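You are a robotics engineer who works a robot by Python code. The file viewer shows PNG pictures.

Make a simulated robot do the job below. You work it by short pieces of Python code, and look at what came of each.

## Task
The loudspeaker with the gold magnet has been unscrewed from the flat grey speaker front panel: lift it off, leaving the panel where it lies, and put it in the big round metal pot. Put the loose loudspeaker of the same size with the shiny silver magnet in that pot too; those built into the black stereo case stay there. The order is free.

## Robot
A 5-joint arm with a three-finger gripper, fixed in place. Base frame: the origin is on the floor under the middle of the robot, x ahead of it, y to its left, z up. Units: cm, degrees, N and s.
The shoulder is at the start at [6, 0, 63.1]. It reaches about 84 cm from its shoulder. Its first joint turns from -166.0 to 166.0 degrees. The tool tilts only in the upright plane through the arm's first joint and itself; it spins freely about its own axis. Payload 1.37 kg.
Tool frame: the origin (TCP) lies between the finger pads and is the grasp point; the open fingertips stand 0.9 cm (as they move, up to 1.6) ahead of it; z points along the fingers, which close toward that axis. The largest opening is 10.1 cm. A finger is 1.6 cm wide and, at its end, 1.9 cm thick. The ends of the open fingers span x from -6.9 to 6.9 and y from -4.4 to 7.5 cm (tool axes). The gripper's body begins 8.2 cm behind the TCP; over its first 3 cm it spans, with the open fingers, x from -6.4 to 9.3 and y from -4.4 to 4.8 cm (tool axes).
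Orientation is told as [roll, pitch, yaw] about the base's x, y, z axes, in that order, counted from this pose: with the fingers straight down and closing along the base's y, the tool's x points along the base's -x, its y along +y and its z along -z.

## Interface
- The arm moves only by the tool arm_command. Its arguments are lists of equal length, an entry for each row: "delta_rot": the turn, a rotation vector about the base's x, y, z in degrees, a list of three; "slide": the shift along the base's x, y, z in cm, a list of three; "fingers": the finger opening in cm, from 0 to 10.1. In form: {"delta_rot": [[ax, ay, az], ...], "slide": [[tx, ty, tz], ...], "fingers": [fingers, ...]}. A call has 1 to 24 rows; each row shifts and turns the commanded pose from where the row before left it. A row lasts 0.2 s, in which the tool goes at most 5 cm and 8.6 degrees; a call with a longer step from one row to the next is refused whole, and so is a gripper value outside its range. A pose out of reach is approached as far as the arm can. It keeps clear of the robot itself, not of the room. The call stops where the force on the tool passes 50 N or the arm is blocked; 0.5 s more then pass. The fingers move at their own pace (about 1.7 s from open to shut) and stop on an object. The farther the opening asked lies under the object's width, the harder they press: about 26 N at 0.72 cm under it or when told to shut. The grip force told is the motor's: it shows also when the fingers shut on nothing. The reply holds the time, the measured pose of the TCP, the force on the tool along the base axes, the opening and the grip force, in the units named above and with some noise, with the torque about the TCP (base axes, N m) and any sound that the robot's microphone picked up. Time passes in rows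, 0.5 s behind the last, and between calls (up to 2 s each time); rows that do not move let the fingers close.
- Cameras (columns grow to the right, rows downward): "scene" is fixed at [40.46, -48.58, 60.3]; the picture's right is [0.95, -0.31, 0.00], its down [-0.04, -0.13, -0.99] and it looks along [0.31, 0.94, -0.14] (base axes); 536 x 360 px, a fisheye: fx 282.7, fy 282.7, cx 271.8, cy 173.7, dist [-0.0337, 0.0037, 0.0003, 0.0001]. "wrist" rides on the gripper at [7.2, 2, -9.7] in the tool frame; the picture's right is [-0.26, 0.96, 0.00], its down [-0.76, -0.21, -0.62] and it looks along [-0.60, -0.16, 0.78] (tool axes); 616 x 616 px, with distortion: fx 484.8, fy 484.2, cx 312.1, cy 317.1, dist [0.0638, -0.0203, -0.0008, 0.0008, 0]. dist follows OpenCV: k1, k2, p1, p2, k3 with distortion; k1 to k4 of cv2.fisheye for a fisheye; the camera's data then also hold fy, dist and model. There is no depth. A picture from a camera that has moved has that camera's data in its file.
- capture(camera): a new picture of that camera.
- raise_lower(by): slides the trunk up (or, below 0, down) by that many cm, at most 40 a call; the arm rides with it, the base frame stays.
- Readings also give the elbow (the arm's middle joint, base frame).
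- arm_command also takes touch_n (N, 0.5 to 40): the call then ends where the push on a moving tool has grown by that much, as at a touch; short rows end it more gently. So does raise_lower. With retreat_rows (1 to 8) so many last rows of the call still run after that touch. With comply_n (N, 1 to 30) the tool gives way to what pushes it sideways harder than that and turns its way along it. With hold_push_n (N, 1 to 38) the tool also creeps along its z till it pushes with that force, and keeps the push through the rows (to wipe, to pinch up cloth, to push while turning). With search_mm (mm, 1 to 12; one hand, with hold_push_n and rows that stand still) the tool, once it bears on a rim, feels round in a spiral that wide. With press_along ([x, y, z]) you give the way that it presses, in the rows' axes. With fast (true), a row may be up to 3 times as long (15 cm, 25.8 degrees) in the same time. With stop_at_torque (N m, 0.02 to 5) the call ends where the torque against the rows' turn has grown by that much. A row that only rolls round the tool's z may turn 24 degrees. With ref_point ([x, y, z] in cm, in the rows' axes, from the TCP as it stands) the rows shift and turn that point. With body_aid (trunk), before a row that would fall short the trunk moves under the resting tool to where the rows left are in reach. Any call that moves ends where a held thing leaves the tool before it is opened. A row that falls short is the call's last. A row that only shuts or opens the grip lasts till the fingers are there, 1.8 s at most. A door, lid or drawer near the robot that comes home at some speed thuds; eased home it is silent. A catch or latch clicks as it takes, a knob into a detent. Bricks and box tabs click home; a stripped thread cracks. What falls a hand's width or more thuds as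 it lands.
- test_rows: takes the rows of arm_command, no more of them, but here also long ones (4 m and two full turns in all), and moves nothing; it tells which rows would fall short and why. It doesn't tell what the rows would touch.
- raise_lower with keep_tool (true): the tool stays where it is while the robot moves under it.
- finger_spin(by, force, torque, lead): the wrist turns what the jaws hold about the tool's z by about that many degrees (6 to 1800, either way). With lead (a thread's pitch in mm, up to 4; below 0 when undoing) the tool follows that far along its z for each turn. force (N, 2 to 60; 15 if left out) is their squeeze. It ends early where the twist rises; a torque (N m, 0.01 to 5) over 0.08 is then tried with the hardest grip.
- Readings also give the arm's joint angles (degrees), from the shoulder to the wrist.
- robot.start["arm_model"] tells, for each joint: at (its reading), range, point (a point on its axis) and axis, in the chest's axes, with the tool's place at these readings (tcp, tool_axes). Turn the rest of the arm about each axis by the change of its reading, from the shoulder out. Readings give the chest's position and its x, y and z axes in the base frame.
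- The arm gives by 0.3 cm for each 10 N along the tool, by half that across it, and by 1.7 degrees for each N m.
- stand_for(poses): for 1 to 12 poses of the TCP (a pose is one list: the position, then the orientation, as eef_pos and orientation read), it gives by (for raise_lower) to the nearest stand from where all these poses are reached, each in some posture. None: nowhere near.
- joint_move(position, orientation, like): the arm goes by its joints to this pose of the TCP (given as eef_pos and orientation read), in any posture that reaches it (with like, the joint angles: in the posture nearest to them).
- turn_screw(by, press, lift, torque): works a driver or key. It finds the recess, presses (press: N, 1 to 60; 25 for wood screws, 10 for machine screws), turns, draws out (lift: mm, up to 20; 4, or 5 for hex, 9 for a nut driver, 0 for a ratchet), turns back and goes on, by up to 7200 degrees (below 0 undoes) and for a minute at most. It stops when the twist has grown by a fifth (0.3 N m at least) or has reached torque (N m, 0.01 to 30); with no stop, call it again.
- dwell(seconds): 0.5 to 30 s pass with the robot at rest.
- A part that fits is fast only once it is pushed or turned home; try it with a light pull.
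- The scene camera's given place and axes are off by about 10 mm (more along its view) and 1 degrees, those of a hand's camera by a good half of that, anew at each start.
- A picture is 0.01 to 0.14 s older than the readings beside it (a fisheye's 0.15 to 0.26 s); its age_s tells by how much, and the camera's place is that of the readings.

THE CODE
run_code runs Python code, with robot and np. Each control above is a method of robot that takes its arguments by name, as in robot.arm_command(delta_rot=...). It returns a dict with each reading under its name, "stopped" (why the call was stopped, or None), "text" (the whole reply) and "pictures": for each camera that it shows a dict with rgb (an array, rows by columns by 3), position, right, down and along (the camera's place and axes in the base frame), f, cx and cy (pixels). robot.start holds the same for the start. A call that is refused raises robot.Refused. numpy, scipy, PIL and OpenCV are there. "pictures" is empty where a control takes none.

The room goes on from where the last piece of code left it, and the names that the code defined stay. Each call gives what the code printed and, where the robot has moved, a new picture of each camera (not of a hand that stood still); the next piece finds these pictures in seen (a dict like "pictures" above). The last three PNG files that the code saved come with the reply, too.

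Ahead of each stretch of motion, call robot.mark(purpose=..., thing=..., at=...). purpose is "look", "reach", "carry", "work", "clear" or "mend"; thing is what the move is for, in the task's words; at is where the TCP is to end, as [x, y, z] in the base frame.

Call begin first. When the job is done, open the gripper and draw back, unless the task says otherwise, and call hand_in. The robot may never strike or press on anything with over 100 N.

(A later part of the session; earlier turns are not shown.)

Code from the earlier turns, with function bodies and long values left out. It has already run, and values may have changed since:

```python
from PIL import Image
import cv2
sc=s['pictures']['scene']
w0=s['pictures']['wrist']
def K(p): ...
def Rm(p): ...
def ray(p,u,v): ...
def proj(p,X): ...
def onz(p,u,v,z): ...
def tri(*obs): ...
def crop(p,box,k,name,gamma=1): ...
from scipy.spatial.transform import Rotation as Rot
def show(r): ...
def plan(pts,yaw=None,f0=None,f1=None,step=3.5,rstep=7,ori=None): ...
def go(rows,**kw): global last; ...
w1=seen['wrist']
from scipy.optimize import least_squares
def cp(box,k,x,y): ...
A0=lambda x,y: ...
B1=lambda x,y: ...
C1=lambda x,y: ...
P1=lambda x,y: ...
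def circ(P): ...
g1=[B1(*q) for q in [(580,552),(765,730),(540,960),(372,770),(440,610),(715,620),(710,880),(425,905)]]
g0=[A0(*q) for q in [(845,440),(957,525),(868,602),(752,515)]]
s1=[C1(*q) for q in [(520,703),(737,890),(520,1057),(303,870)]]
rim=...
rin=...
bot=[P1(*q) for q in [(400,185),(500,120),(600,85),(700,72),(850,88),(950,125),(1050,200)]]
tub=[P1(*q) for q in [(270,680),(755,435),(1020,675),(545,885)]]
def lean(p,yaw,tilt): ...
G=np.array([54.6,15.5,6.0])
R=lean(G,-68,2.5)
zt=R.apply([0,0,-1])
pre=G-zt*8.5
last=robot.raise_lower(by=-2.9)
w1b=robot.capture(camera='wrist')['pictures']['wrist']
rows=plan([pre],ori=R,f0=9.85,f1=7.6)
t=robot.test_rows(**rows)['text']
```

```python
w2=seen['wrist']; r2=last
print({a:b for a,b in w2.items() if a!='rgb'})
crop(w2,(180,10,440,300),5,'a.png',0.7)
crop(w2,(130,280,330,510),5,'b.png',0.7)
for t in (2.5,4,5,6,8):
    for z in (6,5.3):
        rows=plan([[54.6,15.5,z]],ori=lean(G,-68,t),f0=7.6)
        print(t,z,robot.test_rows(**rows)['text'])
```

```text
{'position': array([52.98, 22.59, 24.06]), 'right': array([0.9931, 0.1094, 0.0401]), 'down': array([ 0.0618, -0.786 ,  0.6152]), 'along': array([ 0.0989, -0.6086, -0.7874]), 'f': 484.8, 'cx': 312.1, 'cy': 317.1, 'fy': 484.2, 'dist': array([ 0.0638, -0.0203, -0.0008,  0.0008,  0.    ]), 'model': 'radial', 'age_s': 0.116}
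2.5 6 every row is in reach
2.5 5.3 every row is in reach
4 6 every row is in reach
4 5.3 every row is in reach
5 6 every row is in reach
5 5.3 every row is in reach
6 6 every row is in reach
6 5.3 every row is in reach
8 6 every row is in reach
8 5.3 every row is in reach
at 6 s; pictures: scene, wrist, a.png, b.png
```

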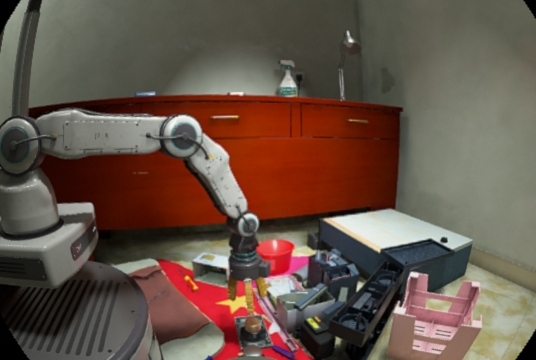

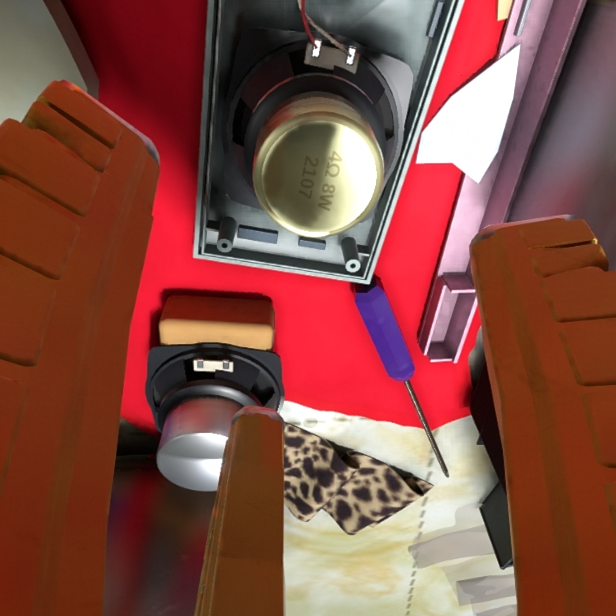

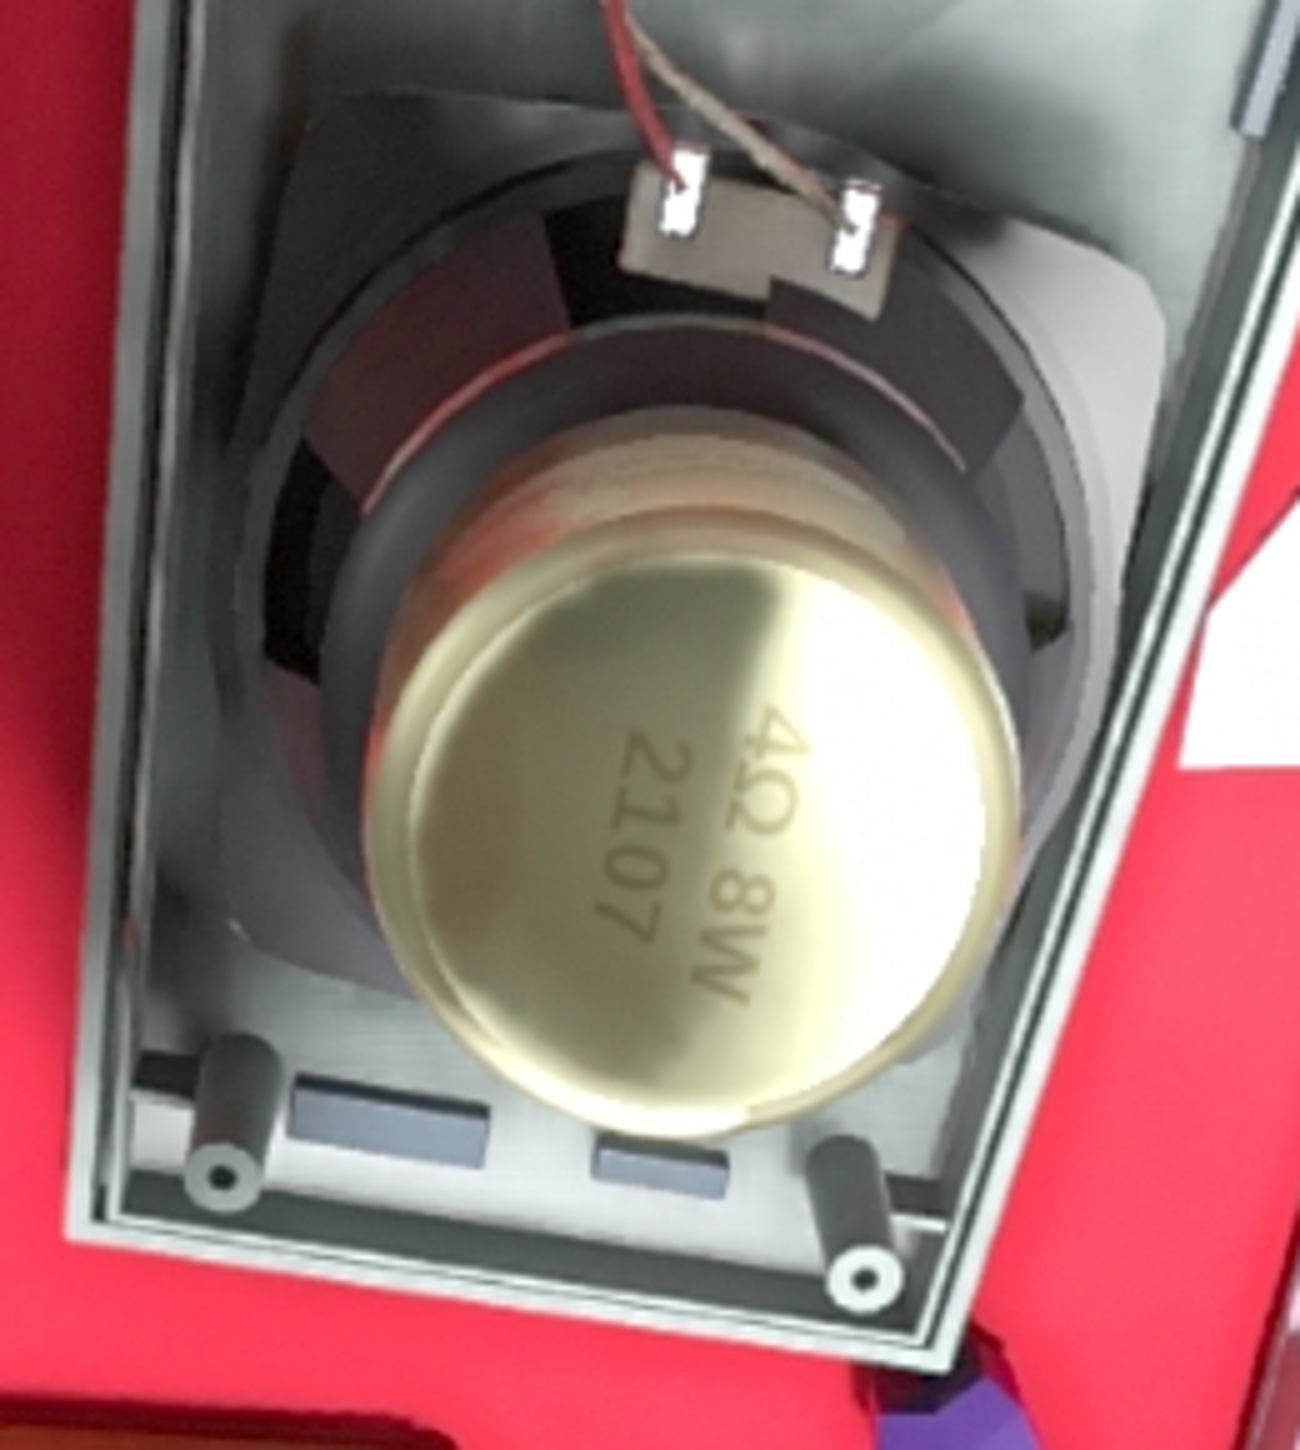

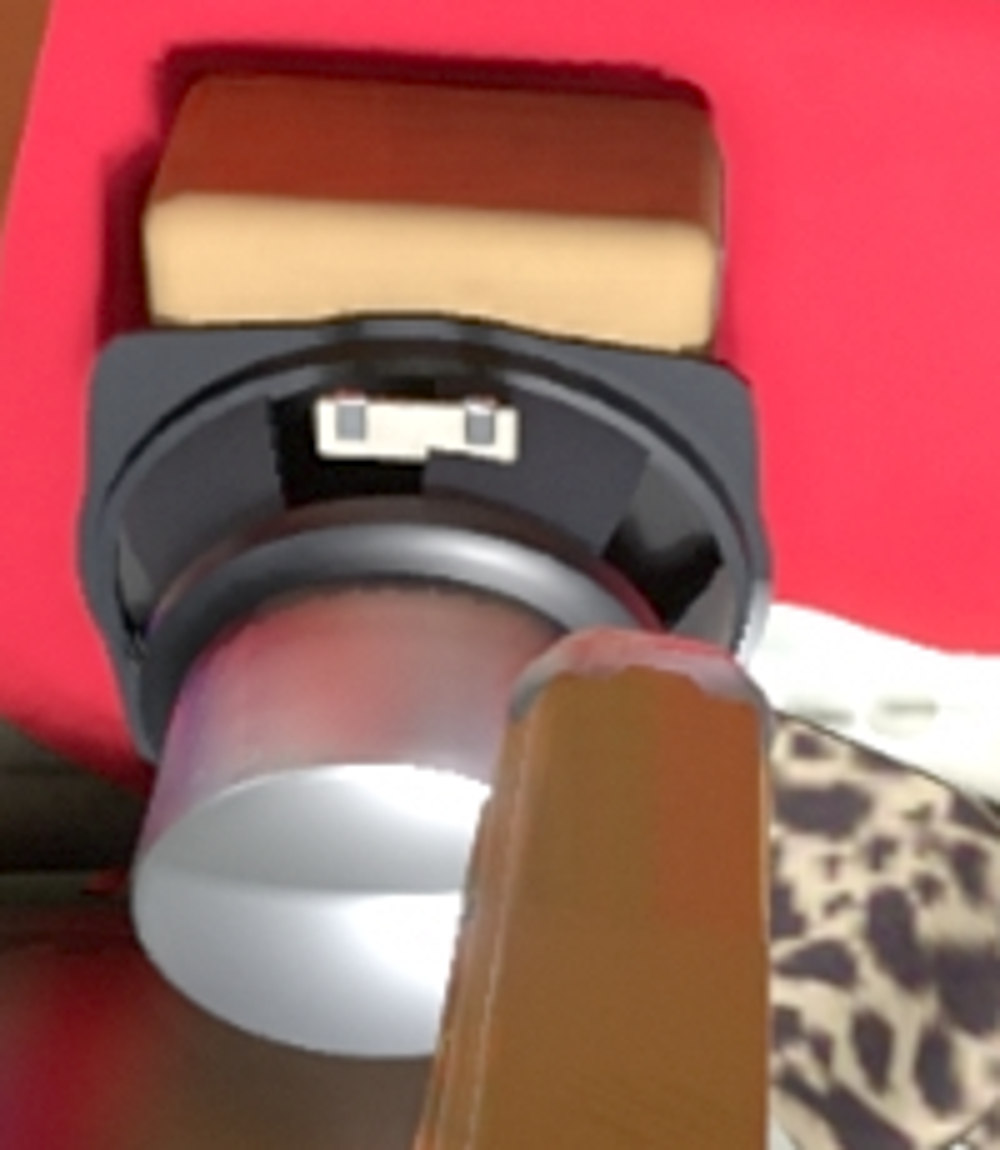

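```python
A2=lambda x,y:(w2,)+cp((180,10),5,x,y)
B2=lambda x,y:(w2,)+cp((130,280),5,x,y)
tracks={
'post1':[A0(610,352),B1(201,1019),A2(223,1177)],
'post2':[A0(695,560),B1(638,1112),A2(864,1279)],
'post3':[A0(1210,487),B1(991,51)],
'c1':[A0(527,270),B1(70,1080),A2(66,1238)],
'c2':[A0(662,578),B1(695,1208),A2(950,1372)],
'tip':[A0(222,932),(w1,440,352),(w2,447,476)],
'gold':[A0(856,521),B1(568,755),A2(695,838)],
'tS1':[A0(312,412),C1(503,437),B2(350,420)],
'tS2':[A0(342,458),C1(625,450),B2(480,427)],
'rail':[A0(583,795),(w1,446,255),(w2,455,361)],
'paper':[A0(942,640),B1(1095,828),(w2,477,182)],
'paper2':[B1(877,755),A2(1180,768)],
}
def corr(p,x):
    q=dict(p);R=Rm(p);q['position']=p['position']+R@x[:3]
    R2=R@Rot.from_rotvec(x[3:6],degrees=True).as_matrix()
    q['right'],q['down'],q['along']=R2.T;return q
def BA(tracks):
    names=list(tracks)
    x0=np.r_[np.zeros(6),np.concatenate([tri(*tracks[n])[0] for n in names])]
    def f(x):
        r=[x[:3]/0.35,x[3:6]/0.4]
        for i,n in enumerate(names):
            for p,u,v in tracks[n]: r.append((proj(corr(p,x),x[6+3*i:9+3*i])[0]-[u,v])/1.2)
        return np.concatenate(r)
    r=least_squares(f,x0,loss='soft_l1')
    sd=np.sqrt(np.diag(np.linalg.inv(r.jac.T@r.jac)))
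    print('he',r.x[:6].round(2),sd[:6].round(2),'rms',r.fun[6:].std().round(2))
    for i,n in enumerate(names): print(n,r.x[6+3*i:9+3*i].round(2),sd[6+3*i:9+3*i].round(2))
    return r.x[:6]
HE=BA(tracks)
def oz(q,z): return onz(corr(q[0],HE),q[1],q[2],z)
g2=[A2(*q) for q in [(700,508),(1018,810),(680,1140),(368,820),(460,600),(930,590),(925,1060),(450,1040)]]
g2b=[A2(*q) for q in [(690,405),(550,440),(450,525),(820,435),(910,515)]]
s2=[B2(*q) for q in [(135,900),(200,805),(350,765),(480,780),(200,1000),(300,1045),(420,1055)]]
s2b=[B2(*q) for q in [(190,670),(260,610),(380,585),(480,597),(550,628)]]
for z in (6,6.5,7,7.5): print('gold',z,[circ([oz(q,z) for q in g])[0] for g in (g0,g1,g2)])
for z in (3.5,4,4.5,5): print('goldbase',z,circ([oz(q,z) for q in g2b]))
for z in (8,8.5,9,9.5): print('silver',z,[circ([oz(q,z) for q in g])[0] for g in (s1,s2)])
for z in (5.5,6,6.5,7): print('silverbase',z,circ([oz(q,z) for q in s2b]))
```

```text
he [ 0.2   0.44  0.33  0.28  0.33 -0.08] [0.2  0.45 0.47 0.17 0.23 0.35] rms 0.28
post1 [51.33 10.66  4.1 ] [0.15 0.19 0.67]
post2 [57.45 10.09  4.12] [0.21 0.26 0.72]
post3 [58.62 22.36  4.02] [0.25 0.23 0.72]
c1 [49.66  9.04  2.72] [0.14 0.19 0.67]
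c2 [58.84  8.25  2.79] [0.23 0.29 0.72]
tip [68.07 -8.94  2.41] [0.33 0.44 0.67]
gold [54.97 15.51  7.27] [0.19 0.21 0.69]
tS1 [50.27  4.5   5.6 ] [0.16 0.2  0.65]
tS2 [51.58  4.51  5.62] [0.16 0.22 0.65]
rail [64.56  3.89  3.65] [0.3  0.38 0.72]
paper [63.   13.98  2.22] [0.33 0.31 0.83]
paper2 [60.27 14.13  0.8 ] [0.55 0.56 1.76]
gold 6 [array([55.99, 14.88,  2.33]), array([55.21, 15.02,  2.34]), array([55.13, 14.91,  2.52])]
gold 6.5 [array([55.61, 15.09,  2.31]), array([55.13, 15.16,  2.31]), array([55.07, 15.11,  2.45])]
gold 7 [array([55.24, 15.31,  2.28]), array([55.04, 15.3 ,  2.28]), array([55.02, 15.3 ,  2.38])]
gold 7.5 [array([54.86, 15.52,  2.25]), array([54.96, 15.45,  2.25]), array([54.97, 15.5 ,  2.31])]
goldbase 3.5 (array([55.11, 15.05,  2.44]), np.float64(0.01))
goldbase 4 (array([55.07, 15.22,  2.38]), np.float64(0.01))
goldbase 4.5 (array([55.02, 15.39,  2.32]), np.float64(0.01))
goldbase 5 (array([54.98, 15.56,  2.26]), np.float64(0.01))
silver 8 [array([50.95,  0.31,  2.4 ]), array([50.84, -0.5 ,  2.53])]
silver 8.5 [array([50.93,  0.68,  2.36]), array([50.91,  0.2 ,  2.46])]
silver 9 [array([50.9 ,  1.05,  2.33]), array([50.99,  0.9 ,  2.38])]
silver 9.5 [array([50.88,  1.41,  2.29]), array([51.06,  1.61,  2.3 ])]
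silverbase 5.5 (array([50.74, -0.58,  2.53]), np.float64(0.01))
silverbase 6 (array([5.08e+01, 3.00e-02, 2.46e+00]), np.float64(0.01))
silverbase 6.5 (array([50.87,  0.64,  2.4 ]), np.float64(0.01))
silverbase 7 (array([50.94,  1.25,  2.33]), np.float64(0.01))
at 6 s; pictures: none, as the robot has not moved
```

```python
def ortho(p,z,xr,yr,res=0.05,he=True):
    q=corr(p,HE) if he else p
    xs=np.arange(xr[0],xr[1],res);ys=np.arange(yr[1],yr[0],-res)
    X,Y=np.meshgrid(xs,ys);P=np.c_[X.ravel(),Y.ravel(),np.full(X.size,z)]
    c=(P-q['position'])@Rm(q);x=c[:,0]/c[:,2];y=c[:,1]/c[:,2];r2=x*x+y*y;d=q['dist']
    k=1+d[0]*r2+d[1]*r2*r2
    u=(x*k+2*d[2]*x*y+d[3]*(r2+2*x*x))*q['f']+q['cx'];v=(y*k+d[2]*(r2+2*y*y)+2*d[3]*x*y)*q['fy']+q['cy']
    u[(r2>1.2)|(c[:,2]<0)]=-10
    return cv2.remap(p['rgb'],u.reshape(X.shape).astype(np.float32),v.reshape(X.shape).astype(np.float32),cv2.INTER_CUBIC)
def red(im): im=im.astype(float);return np.clip((im[...,0]-im[...,1])/(im[...,0]+1)/0.7,0,1)
for z in (-0.5,0,0.3,0.6,0.9,1.2,1.5):
    a=red(ortho(w0,z,(43,48),(9,17)));b=red(ortho(w1,z,(43,48),(9,17)))
    c=red(ortho(w2,z,(56.5,60),(-4,3)));d=red(ortho(w1,z,(56.5,60),(-4,3)))
    print(z,np.abs(a-b).mean().round(4),np.abs(c-d).mean().round(4))
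```

```text
-0.5 0.4561 0.0
0 0.4018 0.0013
0.3 0.3677 0.0059
0.6 0.3334 0.0145
0.9 0.299 0.0211
1.2 0.2644 0.0108
1.5 0.2295 0.0084
at 6 s; pictures: none, as the robot has not moved
```

```python
ims=[ortho(p,0.2,(38,72),(-14,26),0.06) for p in (w0,w1,w2)]
Image.fromarray(np.hstack(ims)).save('a.png')
Image.fromarray(np.hstack([(ims[0]//2+ims[1]//2),(ims[1]//2+ims[2]//2)])).save('b.png')
```

```text
at 6 s; pictures: a.png, b.png
```

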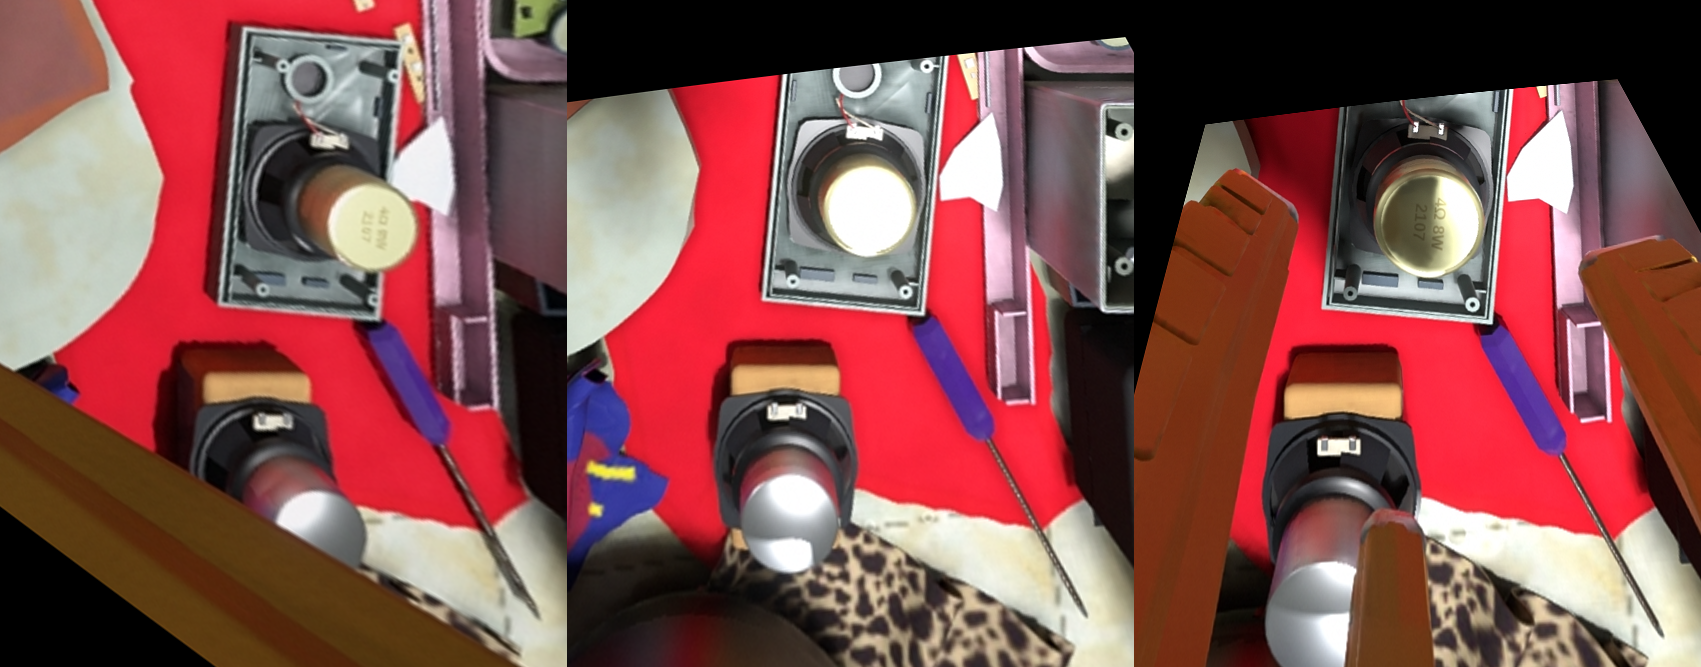

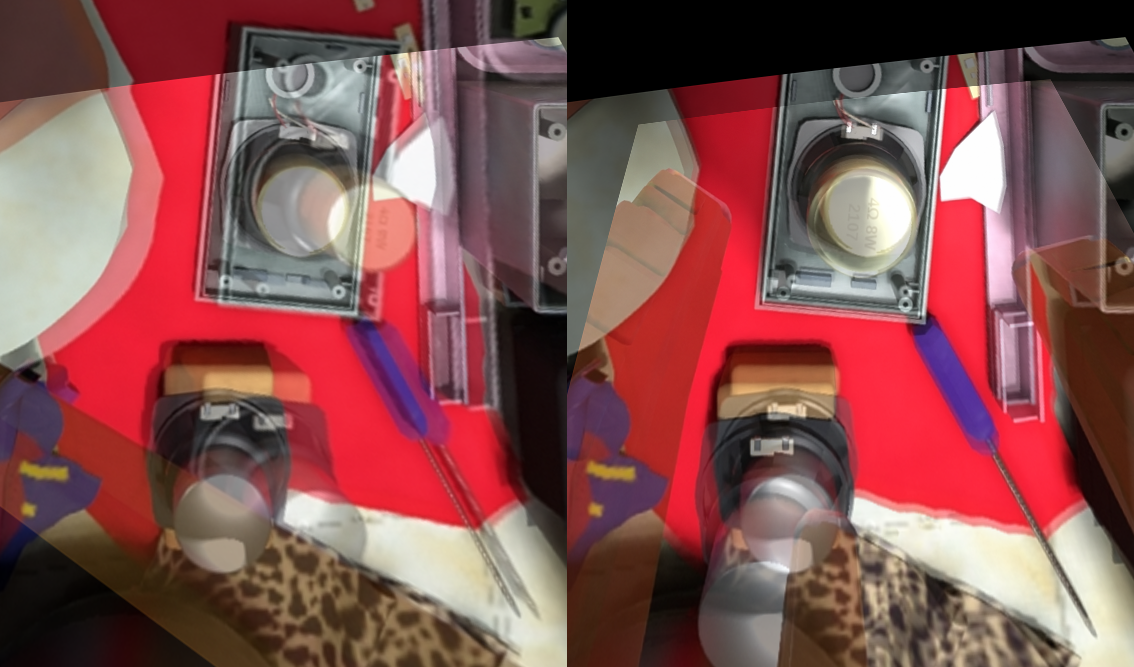

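```python
tr=dict(tracks)
tr['dash1']=[C1(1015,935),B2(905,715)]
tr['dash0']=[C1(885,942),B2(815,712)]
tr['matc']=[A0(440,876),(w1,432,316),(w2,447,427)]
tr['matc2']=[C1(1020,858),B2(950,648)]
tr['shadow']=[C1(305,108),B2(170,47)]
_=BA(tr)
def gray(im):
    g=im.astype(np.float32).mean(2);g=cv2.GaussianBlur(g,(0,0),1.5)-cv2.GaussianBlur(g,(0,0),10);return (g-g.mean())/g.std()
for z in np.arange(-0.5,1.8,0.25):
    out=[]
    for xr,yr,pa,pb in [((56.5,61),(-6.2,-4.8),w1,w2),((56.5,62),(-5,-2.5),w1,w2),((58,63),(-14,-10),w1,w2),((60.5,63),(-5.5,-3),w1,w0),((60,66),(-26,-18),w1,w2)]:
        out.append(round(float((gray(ortho(pa,z,xr,yr))*gray(ortho(pb,z,xr,yr))).mean()),2))
    print(z,out)
```

```text
he [ 0.25  0.41  0.33  0.29  0.3  -0.1 ] [0.2  0.43 0.46 0.17 0.23 0.35] rms 1.6
post1 [51.36 10.65  4.01] [0.15 0.19 0.65]
post2 [57.5  10.09  4.03] [0.21 0.26 0.69]
post3 [58.66 22.39  3.92] [0.24 0.23 0.7 ]
c1 [49.68  9.04  2.64] [0.14 0.19 0.65]
c2 [58.89  8.24  2.69] [0.23 0.28 0.7 ]
tip [68.13 -8.96  2.34] [0.34 0.44 0.65]
gold [55.01 15.51  7.16] [0.18 0.21 0.67]
tS1 [50.29  4.48  5.53] [0.16 0.2  0.63]
tS2 [51.61  4.49  5.55] [0.16 0.22 0.63]
rail [64.6   3.9   3.58] [0.31 0.39 0.7 ]
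paper [63.06 13.98  2.11] [0.32 0.3  0.79]
paper2 [60.28 14.19  0.85] [0.54 0.56 1.74]
dash1 [57.24 -4.24  1.76] [0.25 0.54 0.76]
dash0 [56.04 -4.93  1.18] [0.23 0.55 0.76]
matc [64.93 -0.26  5.02] [0.47 0.74 0.86]
matc2 [57.71 -3.26  1.35] [0.23 0.51 0.75]
shadow [47.81  6.09  1.42] [0.17 0.34 0.76]
-0.5 [-0.04, 0.33, -0.26, 0.84, 0.01]
-0.25 [-0.09, 0.02, -0.23, 0.85, 0.02]
0.0 [-0.26, -0.0, -0.18, 0.83, -0.01]
0.25 [-0.15, 0.01, -0.13, 0.83, -0.07]
0.5 [-0.24, 0.1, -0.05, 0.85, -0.21]
0.75 [0.06, 0.36, 0.11, 0.91, -0.19]
1.0 [0.54, 0.66, 0.23, 0.95, -0.19]
1.25 [0.79, 0.9, 0.42, 0.97, -0.15]
1.5 [0.92, 0.94, 0.5, 0.99, 0.0]
1.75 [0.71, 0.75, 0.51, 0.99, 0.22]
at 6 s; pictures: none, as the robot has not moved
```

```python
sc2=seen['scene']
def toolR(r): return Rot.from_euler('xyz',r['orientation'],degrees=True).as_matrix()@np.diag([-1,1,-1.])
def overlay(p,box,k,pts,name,gamma=1,lines=()):
    im=((p['rgb']/255.)**gamma*255).astype(np.uint8)
    im=np.array(Image.fromarray(im).crop(box).resize(((box[2]-box[0])*k,(box[3]-box[1])*k),Image.BICUBIC))
    T=lambda X:((proj(p,X)-box[:2]+.5)*k-.5)
    if len(pts):
        for u,v in T(pts): cv2.circle(im,(int(u),int(v)),3,(0,255,255),-1)
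    for L,col in lines: cv2.polylines(im,[T(L).astype(np.int32)],True,col,1)
    if name: Image.fromarray(im).save(name)
    return im
def tips(r,rad,z): return [np.array(r['eef_pos'])+toolR(r)@[rad*np.cos(a),rad*np.sin(a),z] for a in np.radians([90,210,330])]
overlay(sc2,(215,240,285,360),10,tips(r2,5.1,1.2)+[[55,15.45,5.8],[55,15.45,7.3],[50.95,1.3,7.85]],'a.png',0.8)
overlay(sc,(120,150,200,230),10,tips(robot.start,6.5,0.9),'b.png',0.8)
HE0=HE.copy()
HE=HE0+np.r_[1.45*np.array([0,-0.62,0.78]),0,0,0]
overlay(corr(w2,HE),(0,0,616,616),2,tips(r2,4.1,1.2)+tips(r2,3.72,0),'c.png')
None
```

```text
at 6 s; pictures: a.png, b.png, c.png
```

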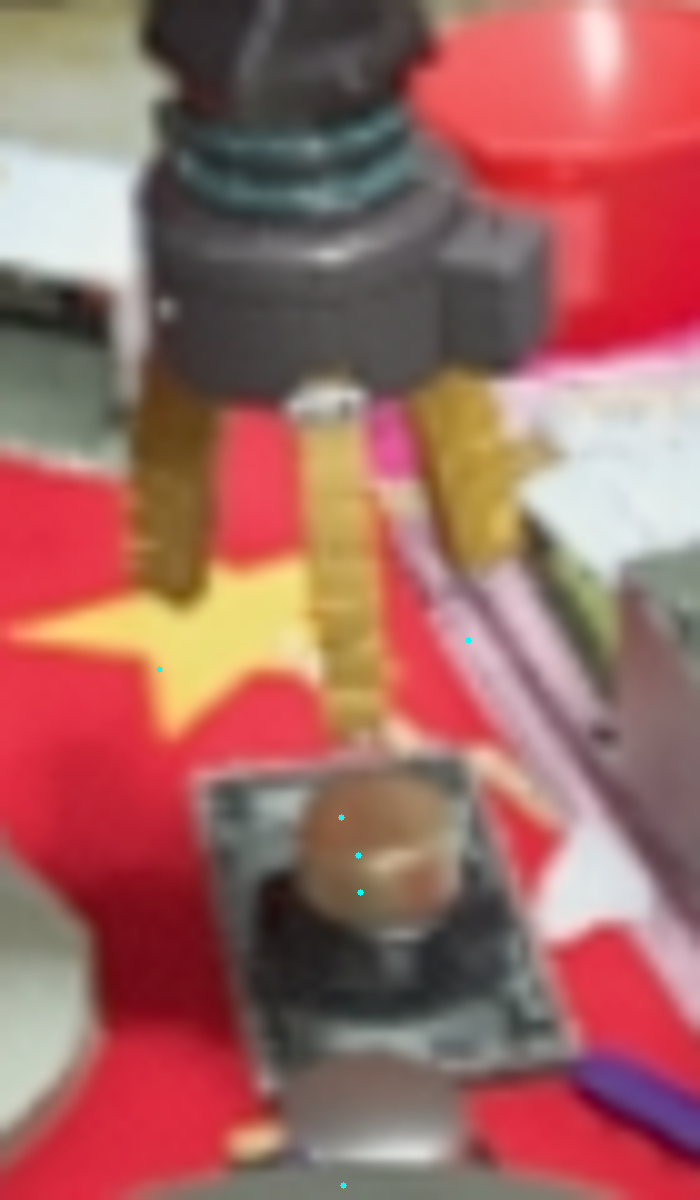

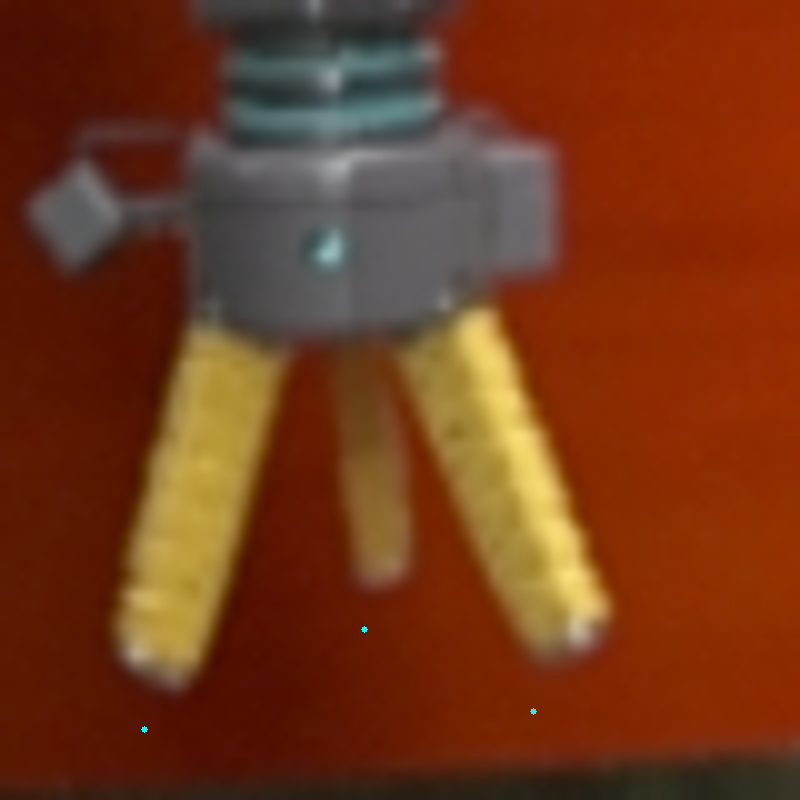

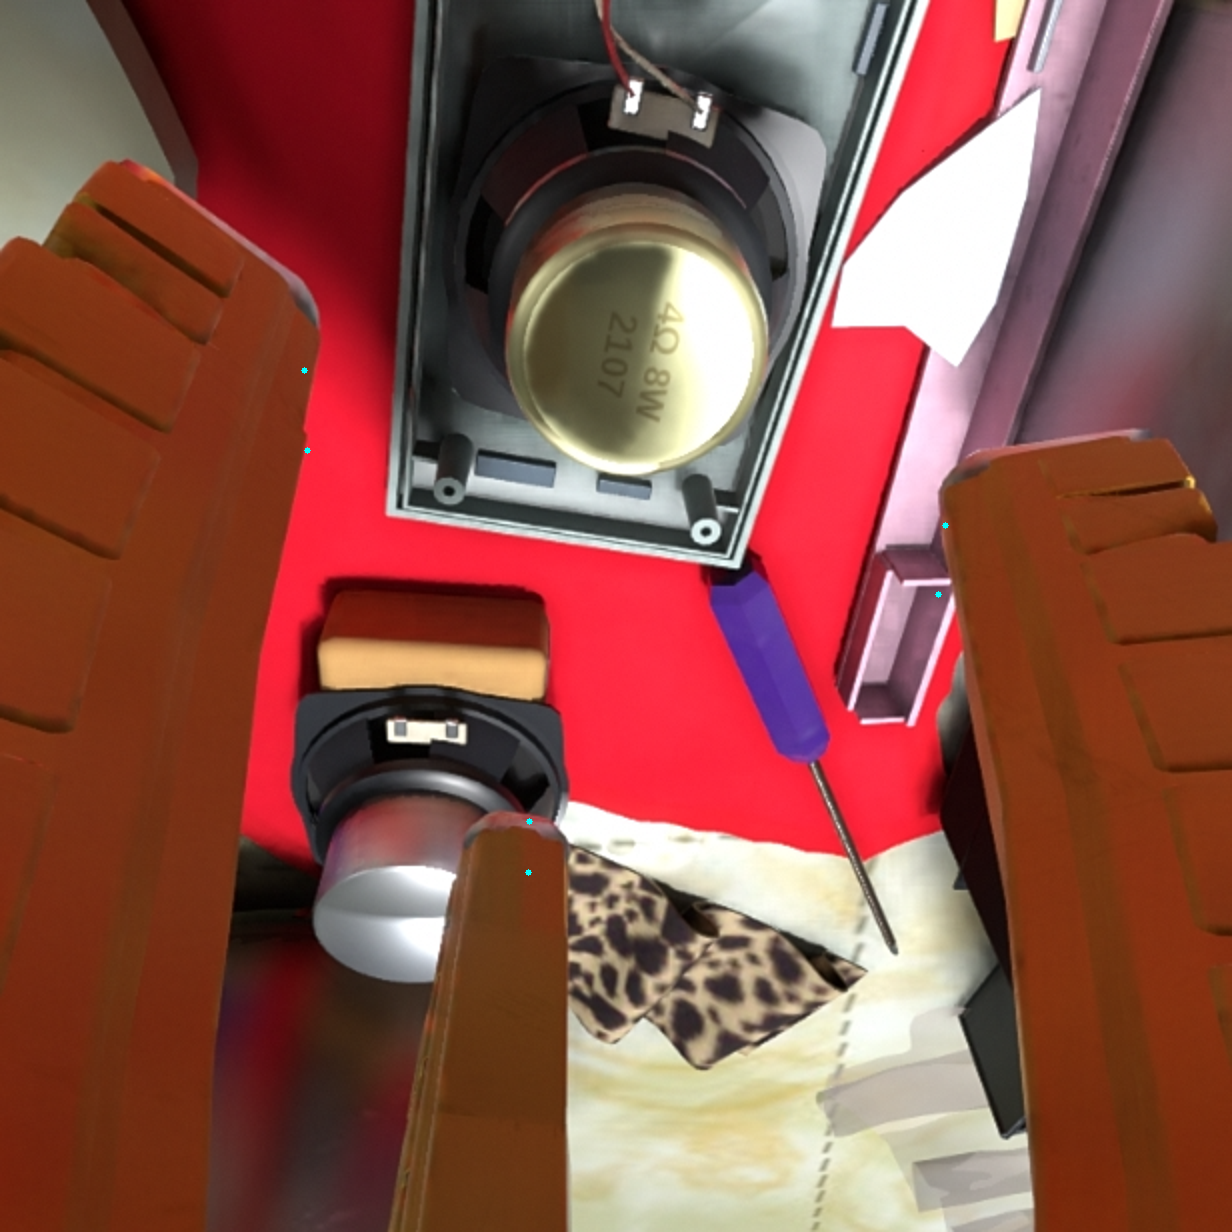

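```python
HE=HE0+np.r_[1.3*np.array([0,-0.62,0.78]),0,0,0]
G=np.array([55.0,15.45,5.15])
robot.mark(purpose='reach',thing='loudspeaker with the gold magnet',at=G.tolist())
go(plan([G],ori=lean(G,-68,2.2),f0=7.45,f1=6.8,step=2.2))
if not last['stopped'] and np.linalg.norm(np.array(last['eef_pos'])-G)<0.45:
    w3=robot.capture(camera='wrist')['pictures']['wrist']
    go(dict(delta_rot=[[0,0,0]],slide=[[0,0,0]],fingers=[3.4]))
```

```text
{'stopped': None, 'clock': 7.1, 'eef_pos': [55.03, 15.34, 5.19], 'orientation': [2.0, -0.2, -68.1], 'ft_force': [0.0, -0.2, -0.1], 'torque': [0.01, 0.01, -0.02], 'width': 6.63, 'finger_force': 2.7, 'joint angles': [-17.4, 107.1, 0.0, 33.7, 0.0, 37.1, 85.4]}
{'stopped': None, 'clock': 8.2, 'eef_pos': [55.02, 15.39, 5.28], 'orientation': [2.0, -0.2, -68.1], 'ft_force': [-0.8, -0.1, 2.1], 'torque': [0.01, 0.0, -0.02], 'width': 3.92, 'finger_force': 23.4, 'joint angles': [-17.4, 106.8, 0.0, 34.1, 0.0, 37.0, 85.4]}
at 8 s; pictures: scene, wrist
```

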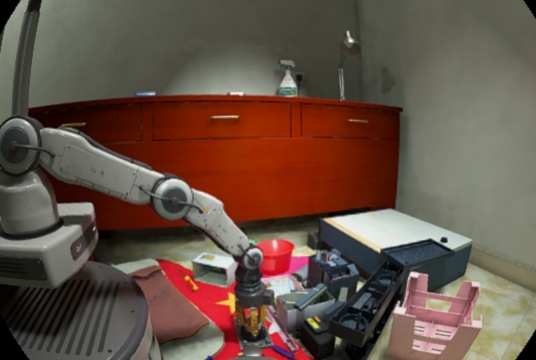

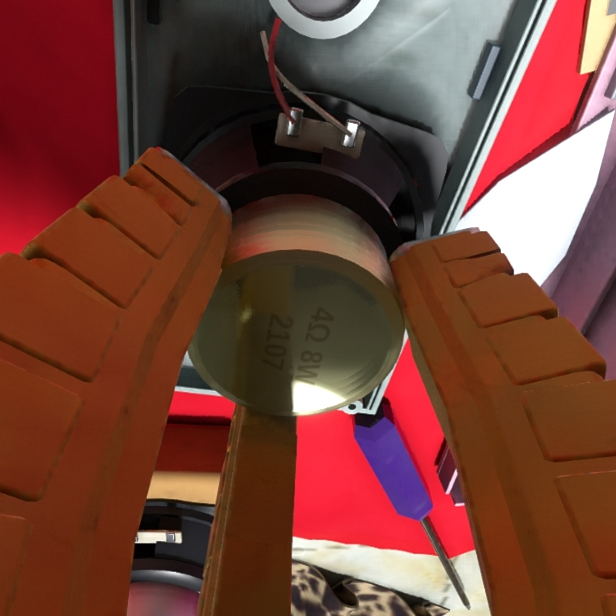

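```python
w4=seen['wrist']; rG=last
robot.mark(purpose='carry',thing='loudspeaker with the gold magnet',at=[55,15.4,11])
go(plan([[55.0,15.4,11]],f0=3.1,step=1.6))
```

```text
{'stopped': None, 'clock': 9.8, 'eef_pos': [55.04, 15.52, 11.05], 'orientation': [2.5, -0.3, -68.0], 'ft_force': [-0.7, 0.7, -1.8], 'torque': [-0.01, -0.03, 0.02], 'width': 3.89, 'finger_force': 26.6, 'joint angles': [-17.5, 92.7, 0.0, 55.6, 0.0, 29.2, 85.5]}
at 10 s; pictures: scene, wrist
```

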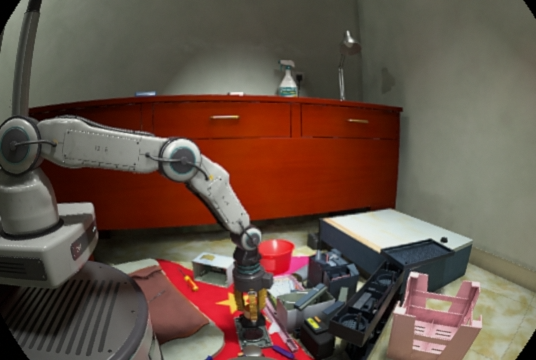

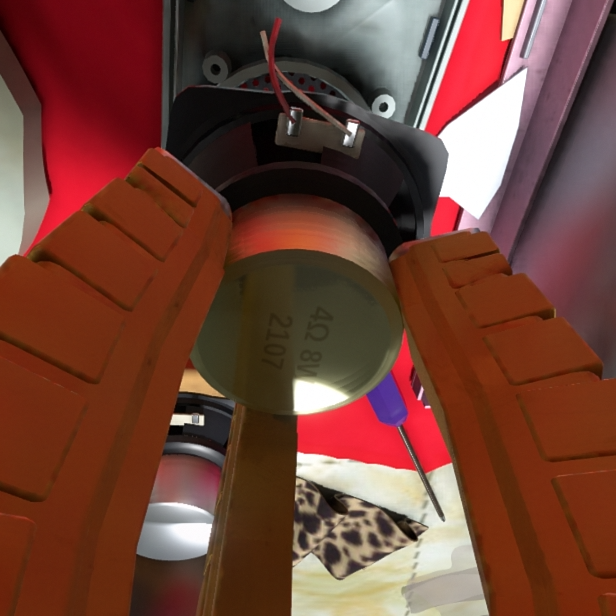

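```python
w5=seen['wrist']
for z in (11,12,13,14): print('rim',z,circ([oz(q,z) for q in rim]),circ([oz(q,z) for q in rin]),onz(sc,252.5-1,355.5+6.8,z).round(1))
for z in (0,1,2): print('bot',z,circ([oz(q,z) for q in bot]))
ga=cv2.cvtColor(w1['rgb'],cv2.COLOR_RGB2GRAY);gb=cv2.cvtColor(w1b['rgb'],cv2.COLOR_RGB2GRAY)
def stereo(u,v,z0,win=13):
    X=oz((w1,u,v),z0);g=proj(corr(w1b,HE),X).astype(np.float32).reshape(1,1,2)
    q,st,e=cv2.calcOpticalFlowPyrLK(ga,gb,np.float32([[[u,v]]]),g,winSize=(win,win),maxLevel=0,flags=cv2.OPTFLOW_USE_INITIAL_FLOW)
    return tri((corr(w1,HE),u,v),(corr(w1b,HE),*q[0,0]))
for n,q,z in [('tubL',P1(315,680),9),('tubN',P1(750,475),9),('tubR',P1(975,660),9),('tubF',P1(550,850),9),('conn',P1(820,575),3),('green',P1(720,520),3),('green2',P1(580,475),3),('rimN',P1(650,392),12),('rimF',P1(480,1055),12),('leo',(w1,380,370),0),('leo2',(w1,340,340),0),('yel',(w1,193,266),2),('fold',P1(590,560),2)]:
    print(n,stereo(q[1],q[2],z))
crop(w1b,(90,330,360,560),5,'a.png',0.6)
im=w1['rgb'][395:495,135:305].astype(float);im=np.clip((im-40)/110,0,1)*255
Image.fromarray(im.astype(np.uint8)).resize((1530,900),Image.BICUBIC).save('b.png')
```

```text
rim 11 (array([ 45.81, -19.39,  12.45]), np.float64(0.14)) (array([ 45.81, -19.54,  10.91]), np.float64(0.22)) [50.5 -3.3 11. ]
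rim 12 (array([ 45.92, -17.9 ,  12.03]), np.float64(0.14)) (array([ 45.93, -18.04,  10.55]), np.float64(0.21)) [50.3 -4.2 12. ]
rim 13 (array([ 46.04, -16.41,  11.62]), np.float64(0.14)) (array([ 46.04, -16.55,  10.19]), np.float64(0.21)) [50.1 -5.1 13. ]
rim 14 (array([ 46.15, -14.92,  11.21]), np.float64(0.13)) (array([ 46.15, -15.06,   9.82]), np.float64(0.2)) [49.9 -6.  14. ]
bot 0 (array([ 45.86, -17.9 ,   9.37]), np.float64(0.09))
bot 1 (array([ 45.94, -16.84,   9.14]), np.float64(0.08))
bot 2 (array([ 46.03, -15.79,   8.91]), np.float64(0.08))
tubL (array([ 38.55, -16.26,  10.73]), [0.0, 0.0])
tubN (array([48.48, 20.37, 35.48]), [0.97, 0.97])
tubR (array([ 51.55, -14.81,  10.27]), [0.01, 0.01])
tubF (array([ 43.08, -21.46,  10.84]), [0.01, 0.01])
conn (array([ 47.16, -46.83, -17.72]), [0.34, 0.34])
green (array([ 46.37, -11.72,   9.77]), [0.07, 0.07])
green2 (array([47.4 , 10.11, 27.12]), [0.8, 0.8])
rimN (array([47.98, 19.48, 34.52]), [0.88, 0.88])
rimF (array([ 42.03, -24.98,  13.48]), [0.03, 0.03])
leo (array([ 62.07, -12.9 ,   0.67]), [0.03, 0.03])
leo2 (array([56.69, -8.71,  0.9 ]), [0.04, 0.04])
yel (array([41.46,  0.45,  3.09]), [0.04, 0.04])
fold (array([ 43.68, -15.64,   7.75]), [0.23, 0.23])
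at 10 s; pictures: a.png, b.png
```

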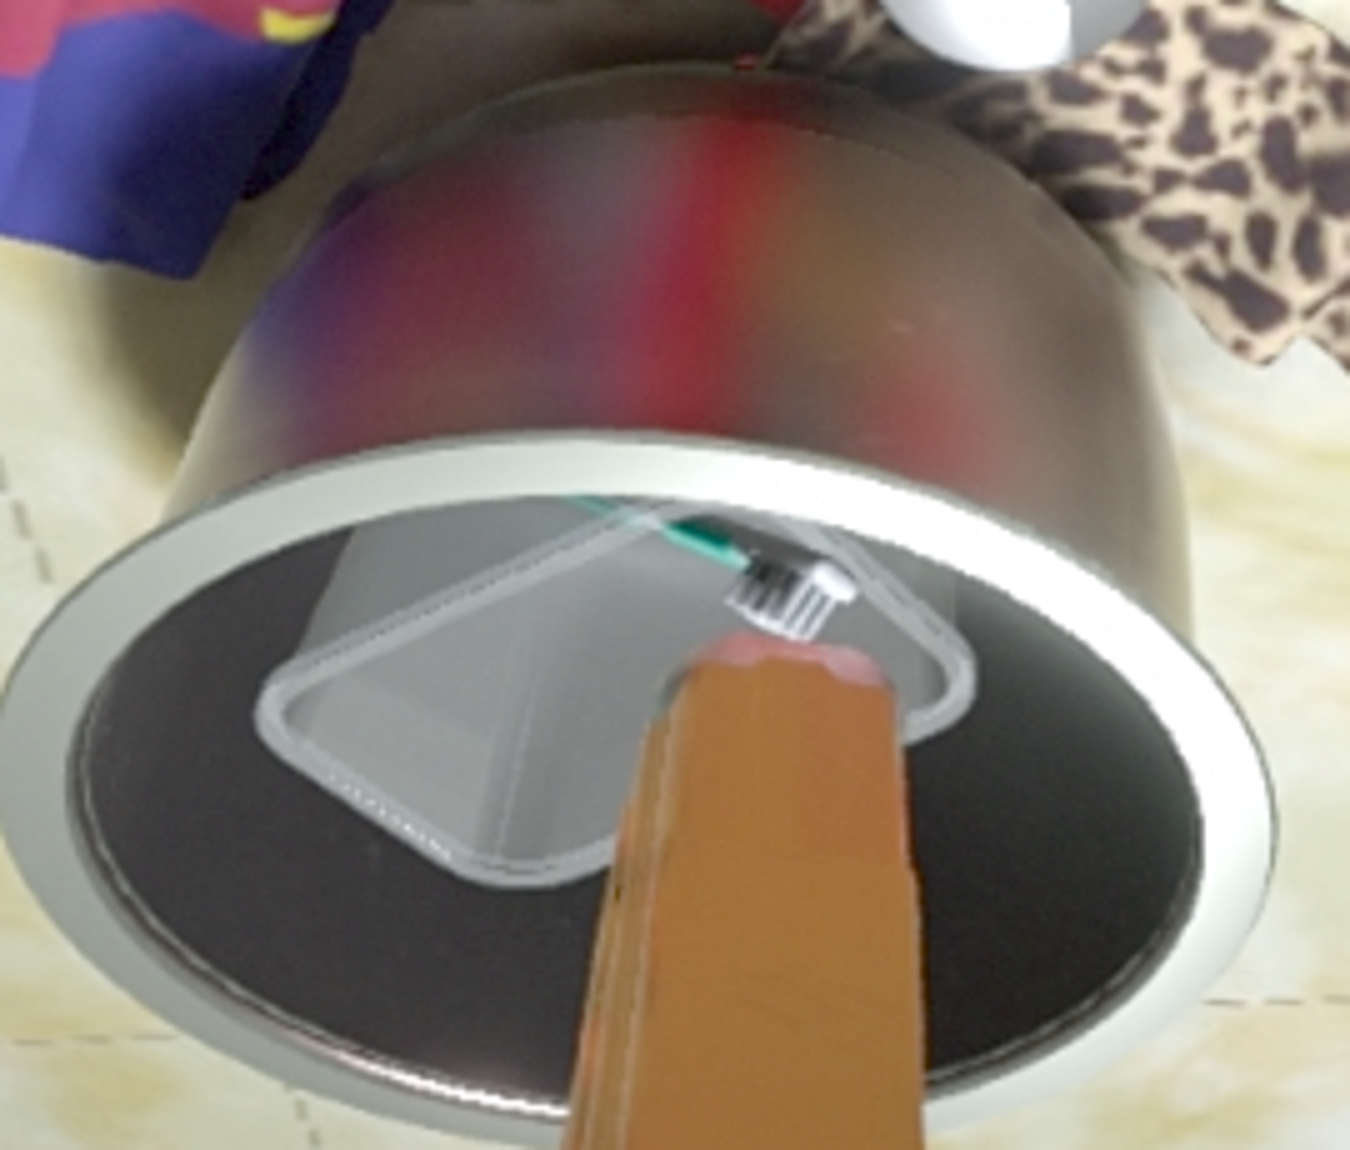

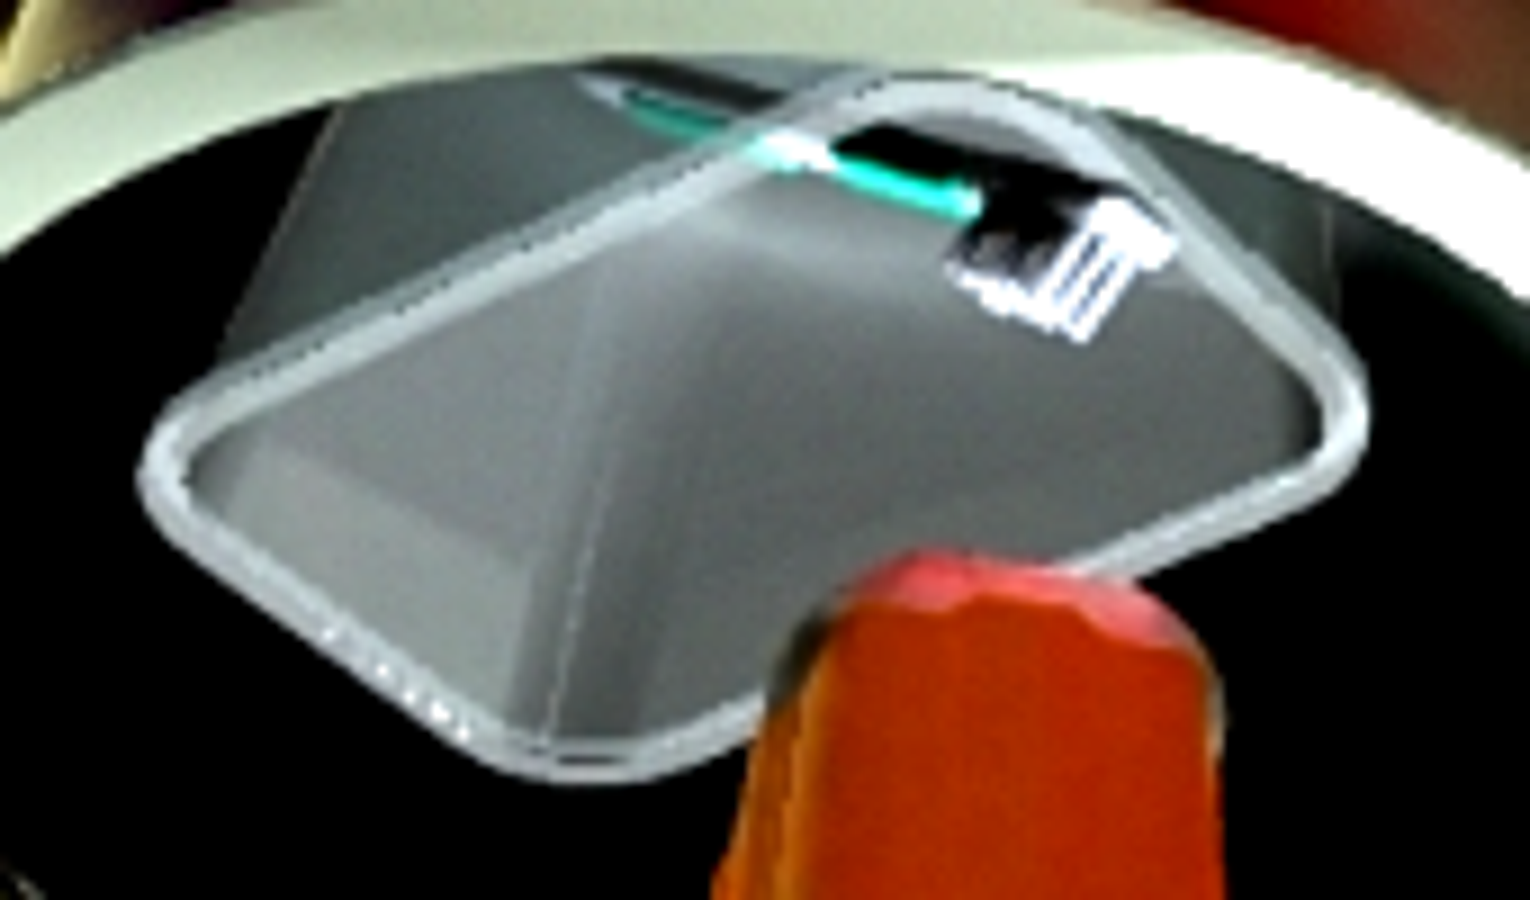

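```python
robot.mark(purpose='carry',thing='loudspeaker with the gold magnet',at=[50,-21.5,26])
rows=plan([[55,14,22],[53,-1,27]],yaw=-104,f0=3.1)
print(robot.test_rows(**rows)['text'])
go(rows)
w6=robot.capture(camera='wrist')['pictures']['wrist']
Image.fromarray(w6['rgb']).resize((1232,1232),Image.BICUBIC).save('a.png')
if not last['stopped']:
    go(plan([[50,-21.5,26]],yaw=-111,f0=3.1))
```

```text
every row is in reach
{'stopped': None, 'clock': 11.9, 'eef_pos': [52.87, -1.01, 26.78], 'orientation': [-0.3, -0.1, -103.7], 'ft_force': [0.2, -0.2, -1.0], 'torque': [-0.01, -0.02, 0.0], 'width': 3.89, 'finger_force': 27.2, 'joint angles': [1.3, 63.6, 0.0, 89.0, 0.0, 27.7, 102.5]}
{'stopped': None, 'clock': 13.9, 'eef_pos': [50.17, -21.5, 26.07], 'orientation': [0.1, -0.1, -111.2], 'ft_force': [0.0, 0.5, -0.9], 'torque': [0.0, 0.01, -0.02], 'width': 3.89, 'finger_force': 26.8, 'joint angles': [26.0, 66.8, 0.0, 82.0, 0.0, 31.1, 85.1]}
at 14 s; pictures: scene, wrist, a.png
```

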